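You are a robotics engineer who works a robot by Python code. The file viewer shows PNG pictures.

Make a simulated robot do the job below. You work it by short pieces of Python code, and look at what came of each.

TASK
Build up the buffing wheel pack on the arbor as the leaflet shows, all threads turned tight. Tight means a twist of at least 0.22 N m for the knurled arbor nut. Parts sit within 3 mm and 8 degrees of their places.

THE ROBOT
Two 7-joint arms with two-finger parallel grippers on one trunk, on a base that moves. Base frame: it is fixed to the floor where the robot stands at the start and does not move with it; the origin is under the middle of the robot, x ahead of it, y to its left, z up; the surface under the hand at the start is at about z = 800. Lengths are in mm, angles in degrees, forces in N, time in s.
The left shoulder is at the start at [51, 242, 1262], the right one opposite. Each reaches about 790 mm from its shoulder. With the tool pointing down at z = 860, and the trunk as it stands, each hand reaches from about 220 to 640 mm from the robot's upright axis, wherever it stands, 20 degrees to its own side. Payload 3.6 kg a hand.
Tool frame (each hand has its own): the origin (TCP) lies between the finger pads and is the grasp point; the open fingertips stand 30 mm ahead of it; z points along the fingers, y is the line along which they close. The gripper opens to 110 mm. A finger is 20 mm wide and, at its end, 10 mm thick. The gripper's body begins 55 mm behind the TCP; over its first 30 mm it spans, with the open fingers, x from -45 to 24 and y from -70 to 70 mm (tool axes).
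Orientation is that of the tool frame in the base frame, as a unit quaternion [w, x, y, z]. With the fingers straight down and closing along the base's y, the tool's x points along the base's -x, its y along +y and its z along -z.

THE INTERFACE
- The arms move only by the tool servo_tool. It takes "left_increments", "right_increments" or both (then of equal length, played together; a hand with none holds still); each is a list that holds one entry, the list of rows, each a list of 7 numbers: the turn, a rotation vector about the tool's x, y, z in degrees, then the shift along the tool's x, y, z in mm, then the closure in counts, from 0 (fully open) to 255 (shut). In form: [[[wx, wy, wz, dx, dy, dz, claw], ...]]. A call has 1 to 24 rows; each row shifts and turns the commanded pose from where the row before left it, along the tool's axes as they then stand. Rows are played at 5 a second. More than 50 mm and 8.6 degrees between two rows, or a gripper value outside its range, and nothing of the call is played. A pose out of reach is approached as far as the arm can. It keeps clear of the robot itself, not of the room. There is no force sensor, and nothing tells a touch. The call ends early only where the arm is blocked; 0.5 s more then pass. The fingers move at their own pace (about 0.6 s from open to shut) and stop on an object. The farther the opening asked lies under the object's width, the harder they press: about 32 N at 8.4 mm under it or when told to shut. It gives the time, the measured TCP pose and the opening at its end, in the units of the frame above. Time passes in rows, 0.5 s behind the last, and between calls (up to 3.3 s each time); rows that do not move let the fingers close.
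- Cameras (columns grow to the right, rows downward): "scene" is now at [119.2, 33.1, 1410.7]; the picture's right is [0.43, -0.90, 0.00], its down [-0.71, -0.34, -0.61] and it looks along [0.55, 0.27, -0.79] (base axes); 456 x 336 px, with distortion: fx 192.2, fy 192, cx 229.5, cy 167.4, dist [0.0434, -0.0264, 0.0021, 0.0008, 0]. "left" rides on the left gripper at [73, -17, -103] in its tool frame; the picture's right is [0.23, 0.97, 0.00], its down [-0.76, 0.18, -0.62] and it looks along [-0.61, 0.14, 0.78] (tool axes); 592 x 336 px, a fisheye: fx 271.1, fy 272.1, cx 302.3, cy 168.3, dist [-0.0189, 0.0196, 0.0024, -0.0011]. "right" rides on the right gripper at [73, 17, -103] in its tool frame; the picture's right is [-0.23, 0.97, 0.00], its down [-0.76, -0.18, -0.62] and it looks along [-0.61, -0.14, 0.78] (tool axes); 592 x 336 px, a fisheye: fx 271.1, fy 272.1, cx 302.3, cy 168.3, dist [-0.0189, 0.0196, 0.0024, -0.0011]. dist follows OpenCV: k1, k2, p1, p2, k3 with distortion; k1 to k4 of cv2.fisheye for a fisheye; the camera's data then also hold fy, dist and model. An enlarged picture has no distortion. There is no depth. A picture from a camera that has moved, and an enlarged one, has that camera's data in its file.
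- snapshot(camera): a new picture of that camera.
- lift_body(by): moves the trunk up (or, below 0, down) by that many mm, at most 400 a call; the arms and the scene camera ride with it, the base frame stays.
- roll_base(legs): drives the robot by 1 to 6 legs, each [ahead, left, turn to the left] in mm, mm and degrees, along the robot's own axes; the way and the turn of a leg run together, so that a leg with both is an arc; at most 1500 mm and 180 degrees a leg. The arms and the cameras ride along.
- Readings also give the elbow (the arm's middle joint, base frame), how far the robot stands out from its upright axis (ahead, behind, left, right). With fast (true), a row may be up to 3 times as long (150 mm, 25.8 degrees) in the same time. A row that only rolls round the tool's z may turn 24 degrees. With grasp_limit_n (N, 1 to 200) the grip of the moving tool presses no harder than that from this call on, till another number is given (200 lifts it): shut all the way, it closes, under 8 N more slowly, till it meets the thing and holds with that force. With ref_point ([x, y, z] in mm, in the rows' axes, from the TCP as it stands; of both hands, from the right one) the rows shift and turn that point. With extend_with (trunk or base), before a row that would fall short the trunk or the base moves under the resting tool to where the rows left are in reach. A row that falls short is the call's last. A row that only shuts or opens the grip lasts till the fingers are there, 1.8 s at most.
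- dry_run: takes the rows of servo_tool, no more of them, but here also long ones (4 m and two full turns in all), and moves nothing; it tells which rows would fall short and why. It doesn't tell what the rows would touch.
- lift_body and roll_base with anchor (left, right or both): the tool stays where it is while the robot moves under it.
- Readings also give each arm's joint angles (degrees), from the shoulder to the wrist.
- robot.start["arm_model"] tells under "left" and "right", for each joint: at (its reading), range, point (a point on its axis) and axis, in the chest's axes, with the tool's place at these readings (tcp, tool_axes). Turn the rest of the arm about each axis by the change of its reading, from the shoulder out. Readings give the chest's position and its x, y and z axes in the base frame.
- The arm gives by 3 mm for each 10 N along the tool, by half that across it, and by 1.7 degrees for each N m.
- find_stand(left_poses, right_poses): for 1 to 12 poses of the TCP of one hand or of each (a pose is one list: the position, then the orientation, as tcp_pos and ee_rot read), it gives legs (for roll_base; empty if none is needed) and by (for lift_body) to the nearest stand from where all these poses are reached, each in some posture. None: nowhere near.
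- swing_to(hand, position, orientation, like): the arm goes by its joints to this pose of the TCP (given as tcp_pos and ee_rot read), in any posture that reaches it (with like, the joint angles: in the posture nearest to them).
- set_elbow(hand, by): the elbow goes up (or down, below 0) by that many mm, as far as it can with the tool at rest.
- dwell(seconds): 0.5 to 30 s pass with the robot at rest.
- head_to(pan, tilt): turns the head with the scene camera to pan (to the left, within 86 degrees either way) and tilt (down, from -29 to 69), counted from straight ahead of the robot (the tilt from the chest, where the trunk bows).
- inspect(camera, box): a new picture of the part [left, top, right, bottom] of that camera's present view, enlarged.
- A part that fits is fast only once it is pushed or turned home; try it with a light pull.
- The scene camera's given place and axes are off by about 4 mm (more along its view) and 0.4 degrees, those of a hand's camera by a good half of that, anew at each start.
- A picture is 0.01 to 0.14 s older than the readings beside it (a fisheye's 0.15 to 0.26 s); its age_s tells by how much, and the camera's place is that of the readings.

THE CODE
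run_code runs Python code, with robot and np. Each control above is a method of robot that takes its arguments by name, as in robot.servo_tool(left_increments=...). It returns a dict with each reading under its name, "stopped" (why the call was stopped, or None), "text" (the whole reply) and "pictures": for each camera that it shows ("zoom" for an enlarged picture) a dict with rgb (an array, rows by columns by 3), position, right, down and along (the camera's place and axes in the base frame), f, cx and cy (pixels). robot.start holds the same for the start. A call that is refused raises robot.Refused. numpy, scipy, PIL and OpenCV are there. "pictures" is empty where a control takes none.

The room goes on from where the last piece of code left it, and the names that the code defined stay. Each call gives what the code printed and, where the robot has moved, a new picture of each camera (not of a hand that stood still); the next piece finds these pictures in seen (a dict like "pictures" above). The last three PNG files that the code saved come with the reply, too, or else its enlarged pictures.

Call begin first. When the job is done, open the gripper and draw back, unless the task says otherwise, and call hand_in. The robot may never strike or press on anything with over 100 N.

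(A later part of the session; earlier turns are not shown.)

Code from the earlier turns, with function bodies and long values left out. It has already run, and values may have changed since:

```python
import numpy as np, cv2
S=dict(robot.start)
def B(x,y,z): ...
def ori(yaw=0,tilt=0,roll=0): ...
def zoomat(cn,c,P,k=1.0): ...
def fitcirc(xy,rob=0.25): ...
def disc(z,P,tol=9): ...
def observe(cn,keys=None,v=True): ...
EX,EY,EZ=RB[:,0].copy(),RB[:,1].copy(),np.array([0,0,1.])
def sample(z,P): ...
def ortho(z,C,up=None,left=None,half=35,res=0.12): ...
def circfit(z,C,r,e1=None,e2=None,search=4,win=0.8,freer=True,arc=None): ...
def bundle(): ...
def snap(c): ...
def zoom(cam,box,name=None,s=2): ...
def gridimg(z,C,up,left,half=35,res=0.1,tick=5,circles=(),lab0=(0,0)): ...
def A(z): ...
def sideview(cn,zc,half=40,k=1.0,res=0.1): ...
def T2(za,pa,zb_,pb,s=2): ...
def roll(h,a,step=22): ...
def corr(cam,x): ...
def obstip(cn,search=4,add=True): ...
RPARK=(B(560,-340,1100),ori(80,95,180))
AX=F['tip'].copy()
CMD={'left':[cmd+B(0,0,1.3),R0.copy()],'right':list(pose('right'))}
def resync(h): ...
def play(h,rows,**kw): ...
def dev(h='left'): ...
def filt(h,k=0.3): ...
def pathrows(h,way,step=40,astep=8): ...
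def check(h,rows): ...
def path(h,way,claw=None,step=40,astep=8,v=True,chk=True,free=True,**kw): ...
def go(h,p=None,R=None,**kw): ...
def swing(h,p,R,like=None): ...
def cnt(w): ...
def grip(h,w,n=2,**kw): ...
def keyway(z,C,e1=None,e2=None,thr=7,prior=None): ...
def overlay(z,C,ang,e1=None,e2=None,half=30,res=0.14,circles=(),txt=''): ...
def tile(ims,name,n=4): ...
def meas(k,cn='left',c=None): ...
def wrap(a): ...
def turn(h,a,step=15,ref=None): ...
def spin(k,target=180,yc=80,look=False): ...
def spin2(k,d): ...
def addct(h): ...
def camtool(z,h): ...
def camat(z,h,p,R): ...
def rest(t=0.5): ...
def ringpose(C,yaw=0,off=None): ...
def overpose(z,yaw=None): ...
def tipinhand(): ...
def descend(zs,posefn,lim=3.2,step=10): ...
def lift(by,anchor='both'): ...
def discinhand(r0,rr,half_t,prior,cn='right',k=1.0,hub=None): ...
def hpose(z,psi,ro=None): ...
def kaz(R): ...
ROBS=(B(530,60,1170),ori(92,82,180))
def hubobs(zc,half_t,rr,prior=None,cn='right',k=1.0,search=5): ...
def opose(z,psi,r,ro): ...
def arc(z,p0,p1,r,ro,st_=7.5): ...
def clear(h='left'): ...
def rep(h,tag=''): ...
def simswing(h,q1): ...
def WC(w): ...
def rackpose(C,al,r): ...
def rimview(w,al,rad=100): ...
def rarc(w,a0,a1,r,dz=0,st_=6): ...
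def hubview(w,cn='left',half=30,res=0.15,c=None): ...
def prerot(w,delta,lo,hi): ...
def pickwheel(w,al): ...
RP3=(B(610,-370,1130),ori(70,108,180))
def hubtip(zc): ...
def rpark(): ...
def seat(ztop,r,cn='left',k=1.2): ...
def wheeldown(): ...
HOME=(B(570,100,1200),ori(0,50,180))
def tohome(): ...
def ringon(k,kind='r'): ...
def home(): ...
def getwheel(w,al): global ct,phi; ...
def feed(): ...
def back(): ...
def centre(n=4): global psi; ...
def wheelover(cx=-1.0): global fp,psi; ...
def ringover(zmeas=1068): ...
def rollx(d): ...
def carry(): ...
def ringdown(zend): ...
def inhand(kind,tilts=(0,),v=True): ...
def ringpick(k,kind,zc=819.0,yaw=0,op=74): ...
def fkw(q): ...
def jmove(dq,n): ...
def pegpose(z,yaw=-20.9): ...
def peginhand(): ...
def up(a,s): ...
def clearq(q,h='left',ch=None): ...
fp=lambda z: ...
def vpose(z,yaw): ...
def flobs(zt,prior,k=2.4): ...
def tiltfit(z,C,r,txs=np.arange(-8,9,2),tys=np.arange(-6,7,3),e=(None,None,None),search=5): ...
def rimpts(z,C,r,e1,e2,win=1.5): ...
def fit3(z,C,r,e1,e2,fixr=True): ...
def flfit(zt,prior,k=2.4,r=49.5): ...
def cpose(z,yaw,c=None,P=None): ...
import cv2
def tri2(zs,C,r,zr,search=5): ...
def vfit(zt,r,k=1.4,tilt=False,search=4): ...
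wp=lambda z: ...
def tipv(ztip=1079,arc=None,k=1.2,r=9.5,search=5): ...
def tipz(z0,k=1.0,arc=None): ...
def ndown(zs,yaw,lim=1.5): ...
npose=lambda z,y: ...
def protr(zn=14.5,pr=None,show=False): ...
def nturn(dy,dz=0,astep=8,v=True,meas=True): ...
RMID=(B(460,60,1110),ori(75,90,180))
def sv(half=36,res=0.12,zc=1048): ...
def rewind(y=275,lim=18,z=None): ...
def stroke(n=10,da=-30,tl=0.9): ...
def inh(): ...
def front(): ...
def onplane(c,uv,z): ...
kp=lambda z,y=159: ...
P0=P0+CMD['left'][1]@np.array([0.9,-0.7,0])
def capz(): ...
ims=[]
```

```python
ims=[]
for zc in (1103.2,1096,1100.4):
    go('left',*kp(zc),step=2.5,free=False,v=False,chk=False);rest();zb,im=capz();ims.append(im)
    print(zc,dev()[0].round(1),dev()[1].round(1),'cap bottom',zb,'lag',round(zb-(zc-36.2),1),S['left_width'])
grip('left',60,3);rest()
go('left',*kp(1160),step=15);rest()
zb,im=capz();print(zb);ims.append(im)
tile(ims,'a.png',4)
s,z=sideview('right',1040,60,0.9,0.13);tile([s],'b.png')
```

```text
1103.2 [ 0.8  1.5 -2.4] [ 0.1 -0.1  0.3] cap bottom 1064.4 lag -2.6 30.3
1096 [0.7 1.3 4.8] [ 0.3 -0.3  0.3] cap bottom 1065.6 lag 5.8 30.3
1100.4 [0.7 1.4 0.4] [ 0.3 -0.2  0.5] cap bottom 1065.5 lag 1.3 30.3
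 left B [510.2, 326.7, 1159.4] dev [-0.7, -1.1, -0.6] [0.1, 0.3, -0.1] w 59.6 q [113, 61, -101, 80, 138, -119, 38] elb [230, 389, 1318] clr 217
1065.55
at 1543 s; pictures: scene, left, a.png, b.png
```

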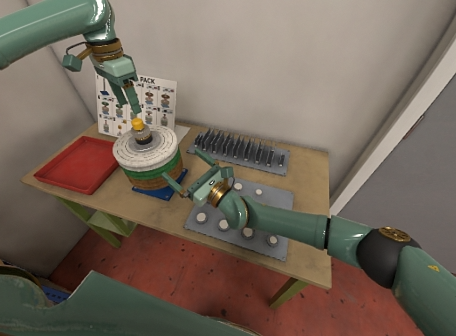

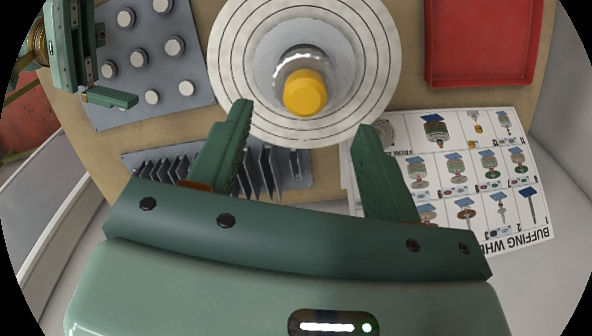

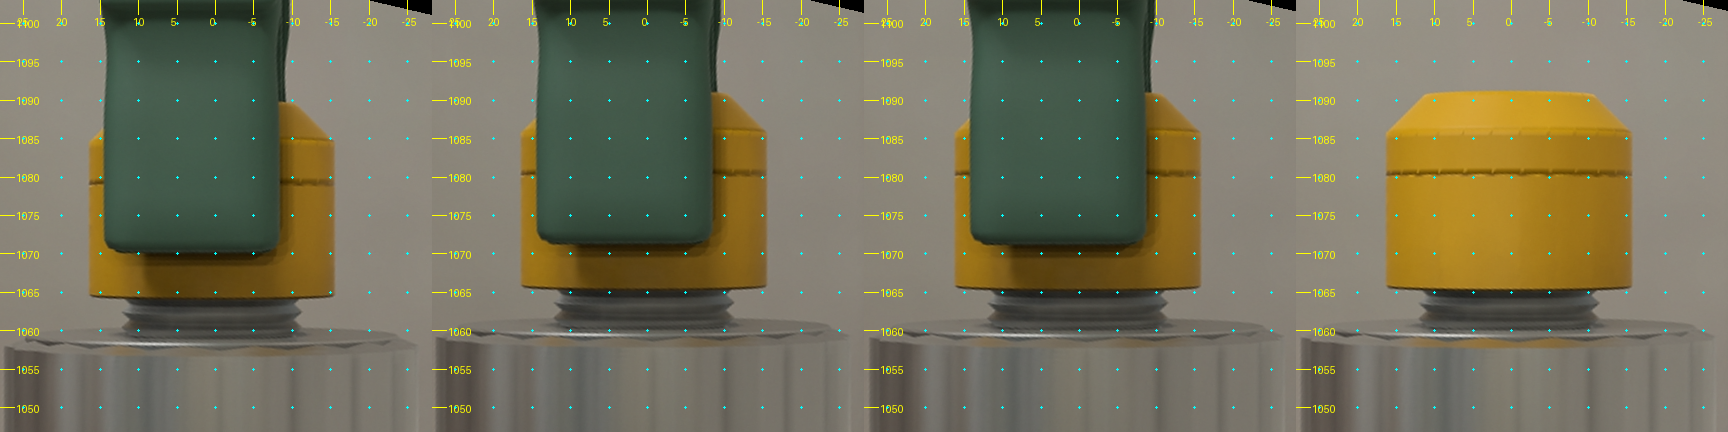

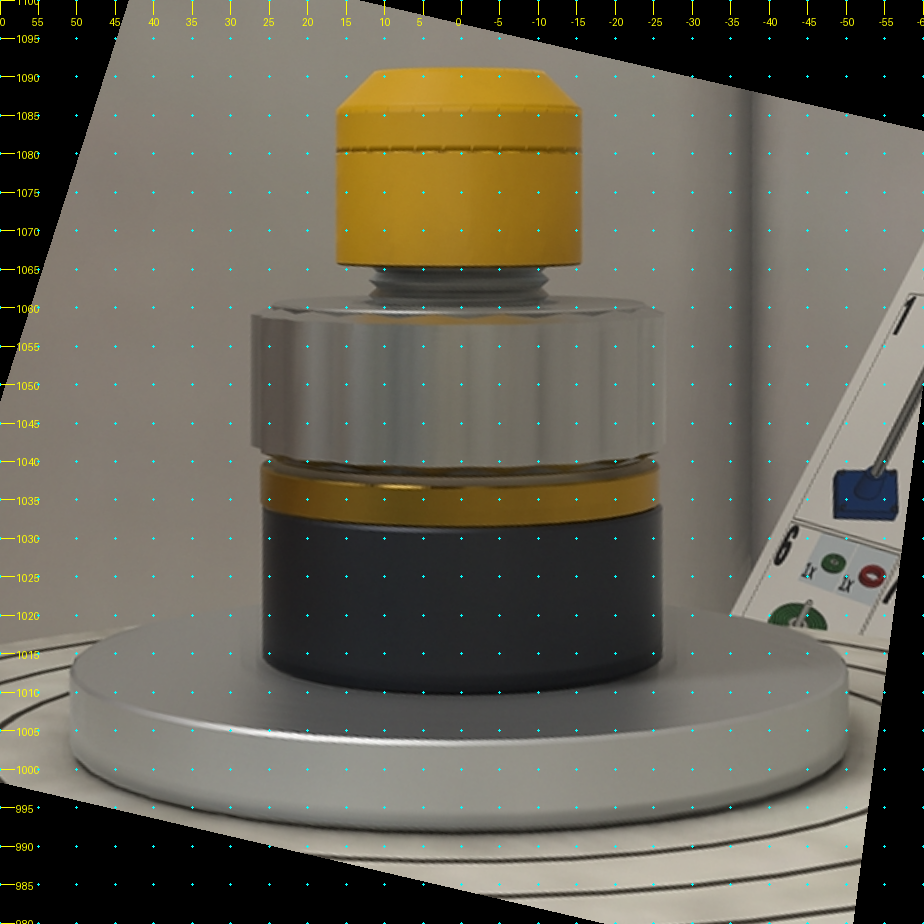

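```python
z=zoom('left',[418,106,478,166]);a=z['rgb'][::-1,::-1]
s,zz=sideview('right',945,150,3.0,0.3)
tile([up(a,2)],'a.png');tile([s],'b.png')
```

```text
at 1543 s; pictures: a.png, b.png
```

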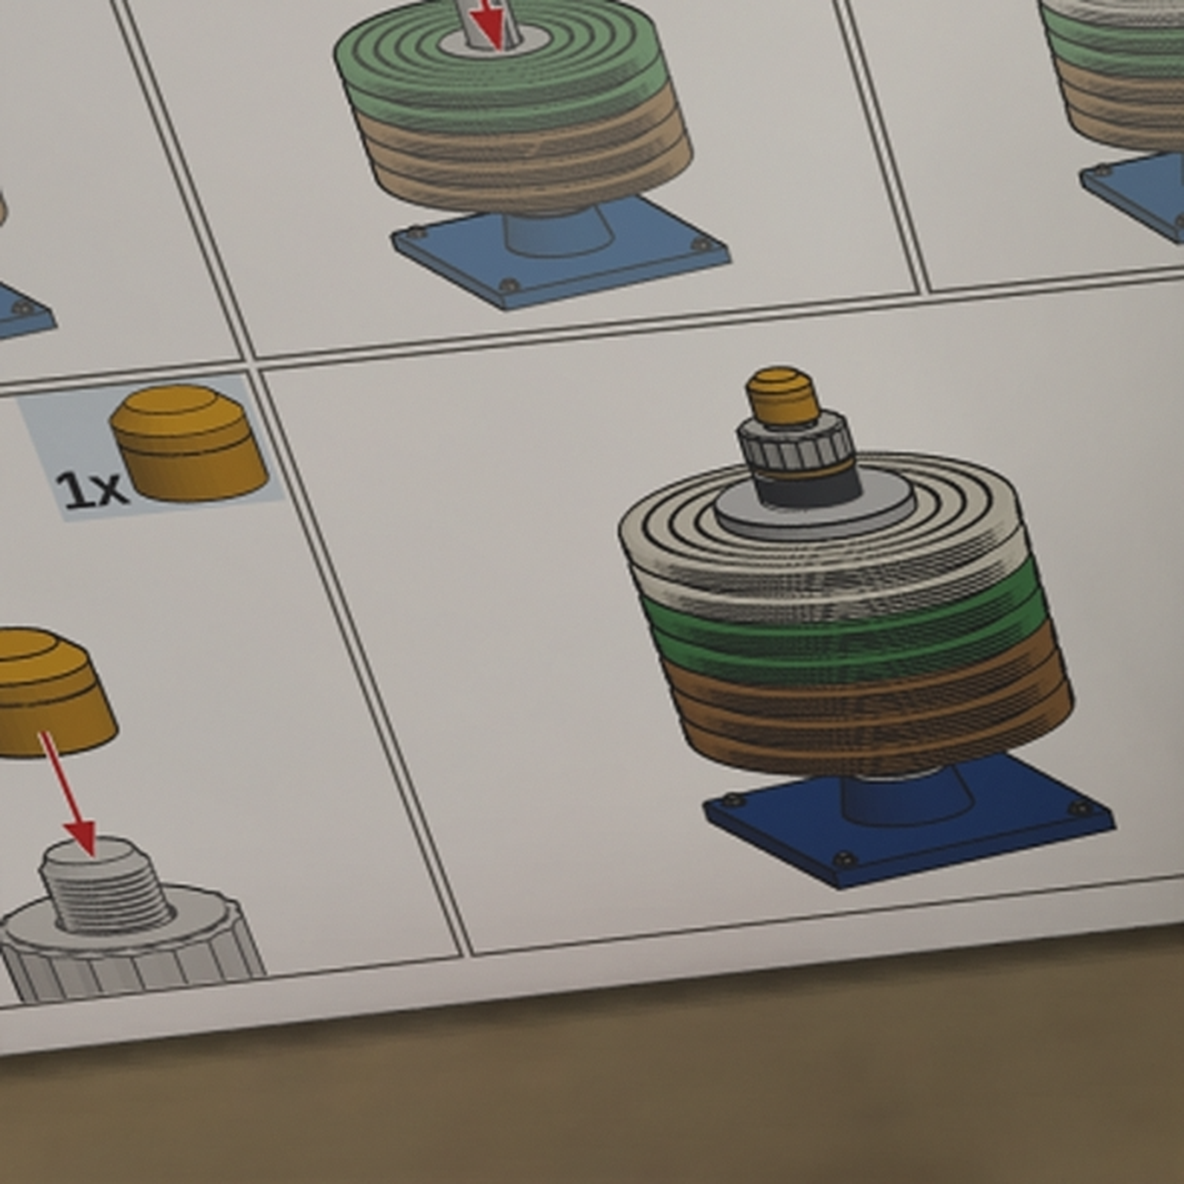

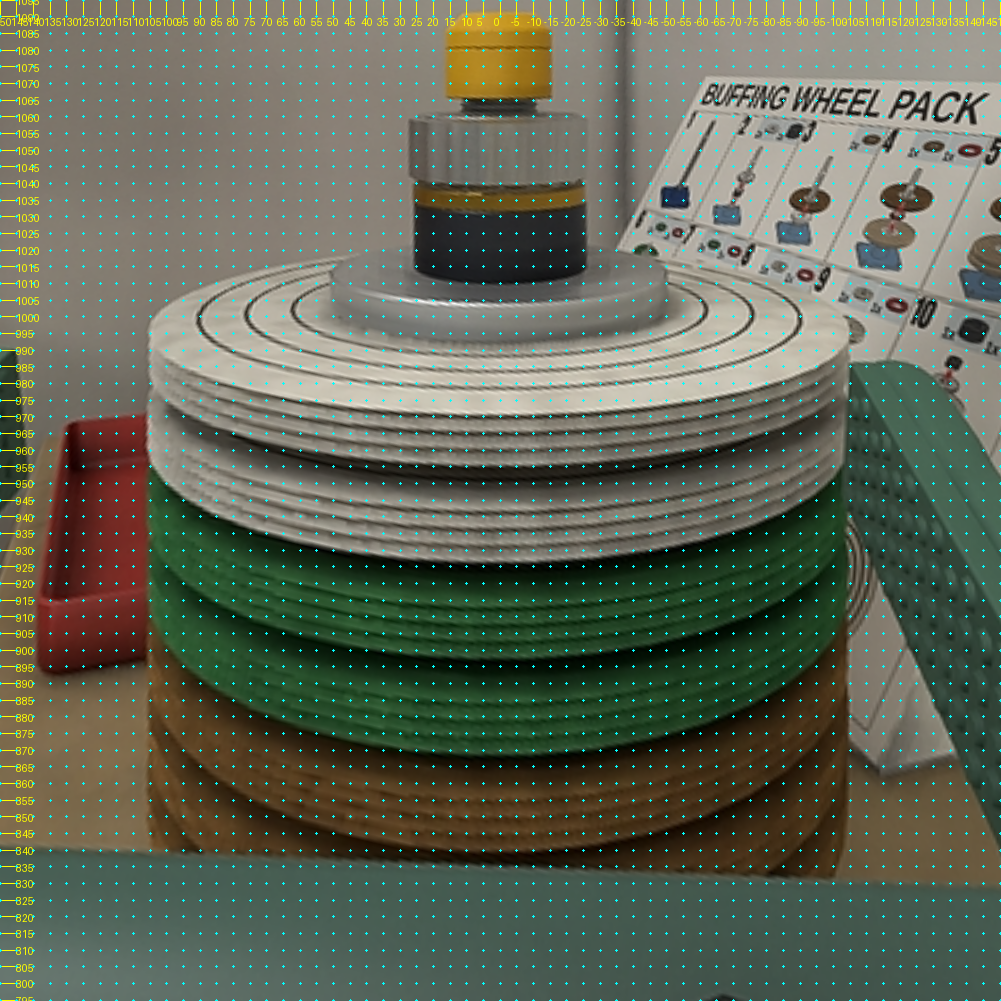

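```python
path('right',[(B(425,85,1035),ori(69,99,180)),RMID,ROBS,RPARK,RP3],step=35,v=False)
go('left',A(1175),ori(159,0,180),v=False)
turn('left',-100,step=20)
path('left',[(B(520,280,1190),ori(40,12,180)),(B(550,190,1200),ori(15,32,180)),HOME],claw=0,step=30)
rest(2.0);rep('left');rep('right')
c=snap('right');z=zoomat('right',c,A(950),1.6)
c2=snap('scene');z2=zoomat('scene',c2,A(980),1.6)
tile([x['rgb'] for x in (z,z2) if x],'a.png')
```

```text
left B [570.9, 100.6, 1200.4] dev [0.9, 0.6, 0.4] [0.2, -0.3, 0.3] w 110.3 q [86, 47, -67, 116, 77, -103, -86] elb [292, 342, 1233] clr 194
 left B [570.7, 100.1, 1200.8] dev [0.4, -0.1, 0.7] [0.1, -0.1, 0.2] w 110.3 q [86, 47, -67, 116, 78, -103, -86] elb [293, 341, 1235] clr 195
 right B [610.7, -370.0, 1128.0] dev [0.5, -0.0, -1.4] [0.0, 0.2, 0.0] w 110.1 q [50, 37, -33, 56, -46, 83, -122] elb [261, -527, 1098] clr 700
at 1555 s; pictures: scene, right, left, a.png
```

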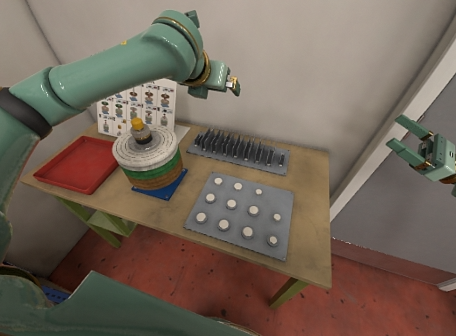

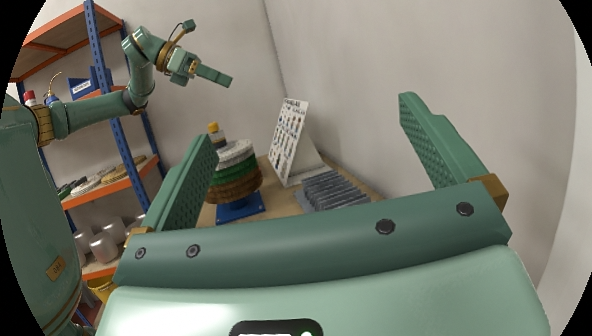

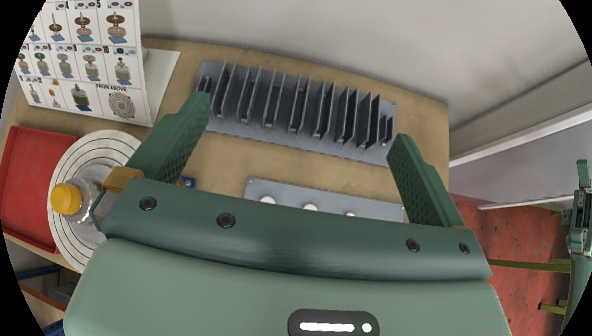

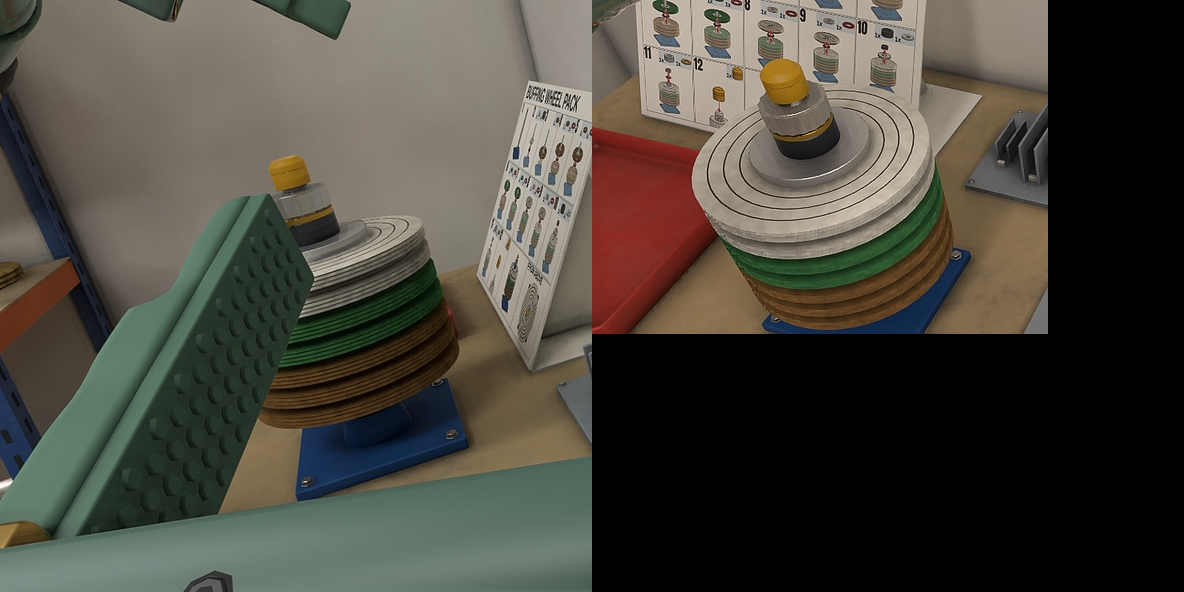

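Request:
hand_in()

```text
Handed in.
```

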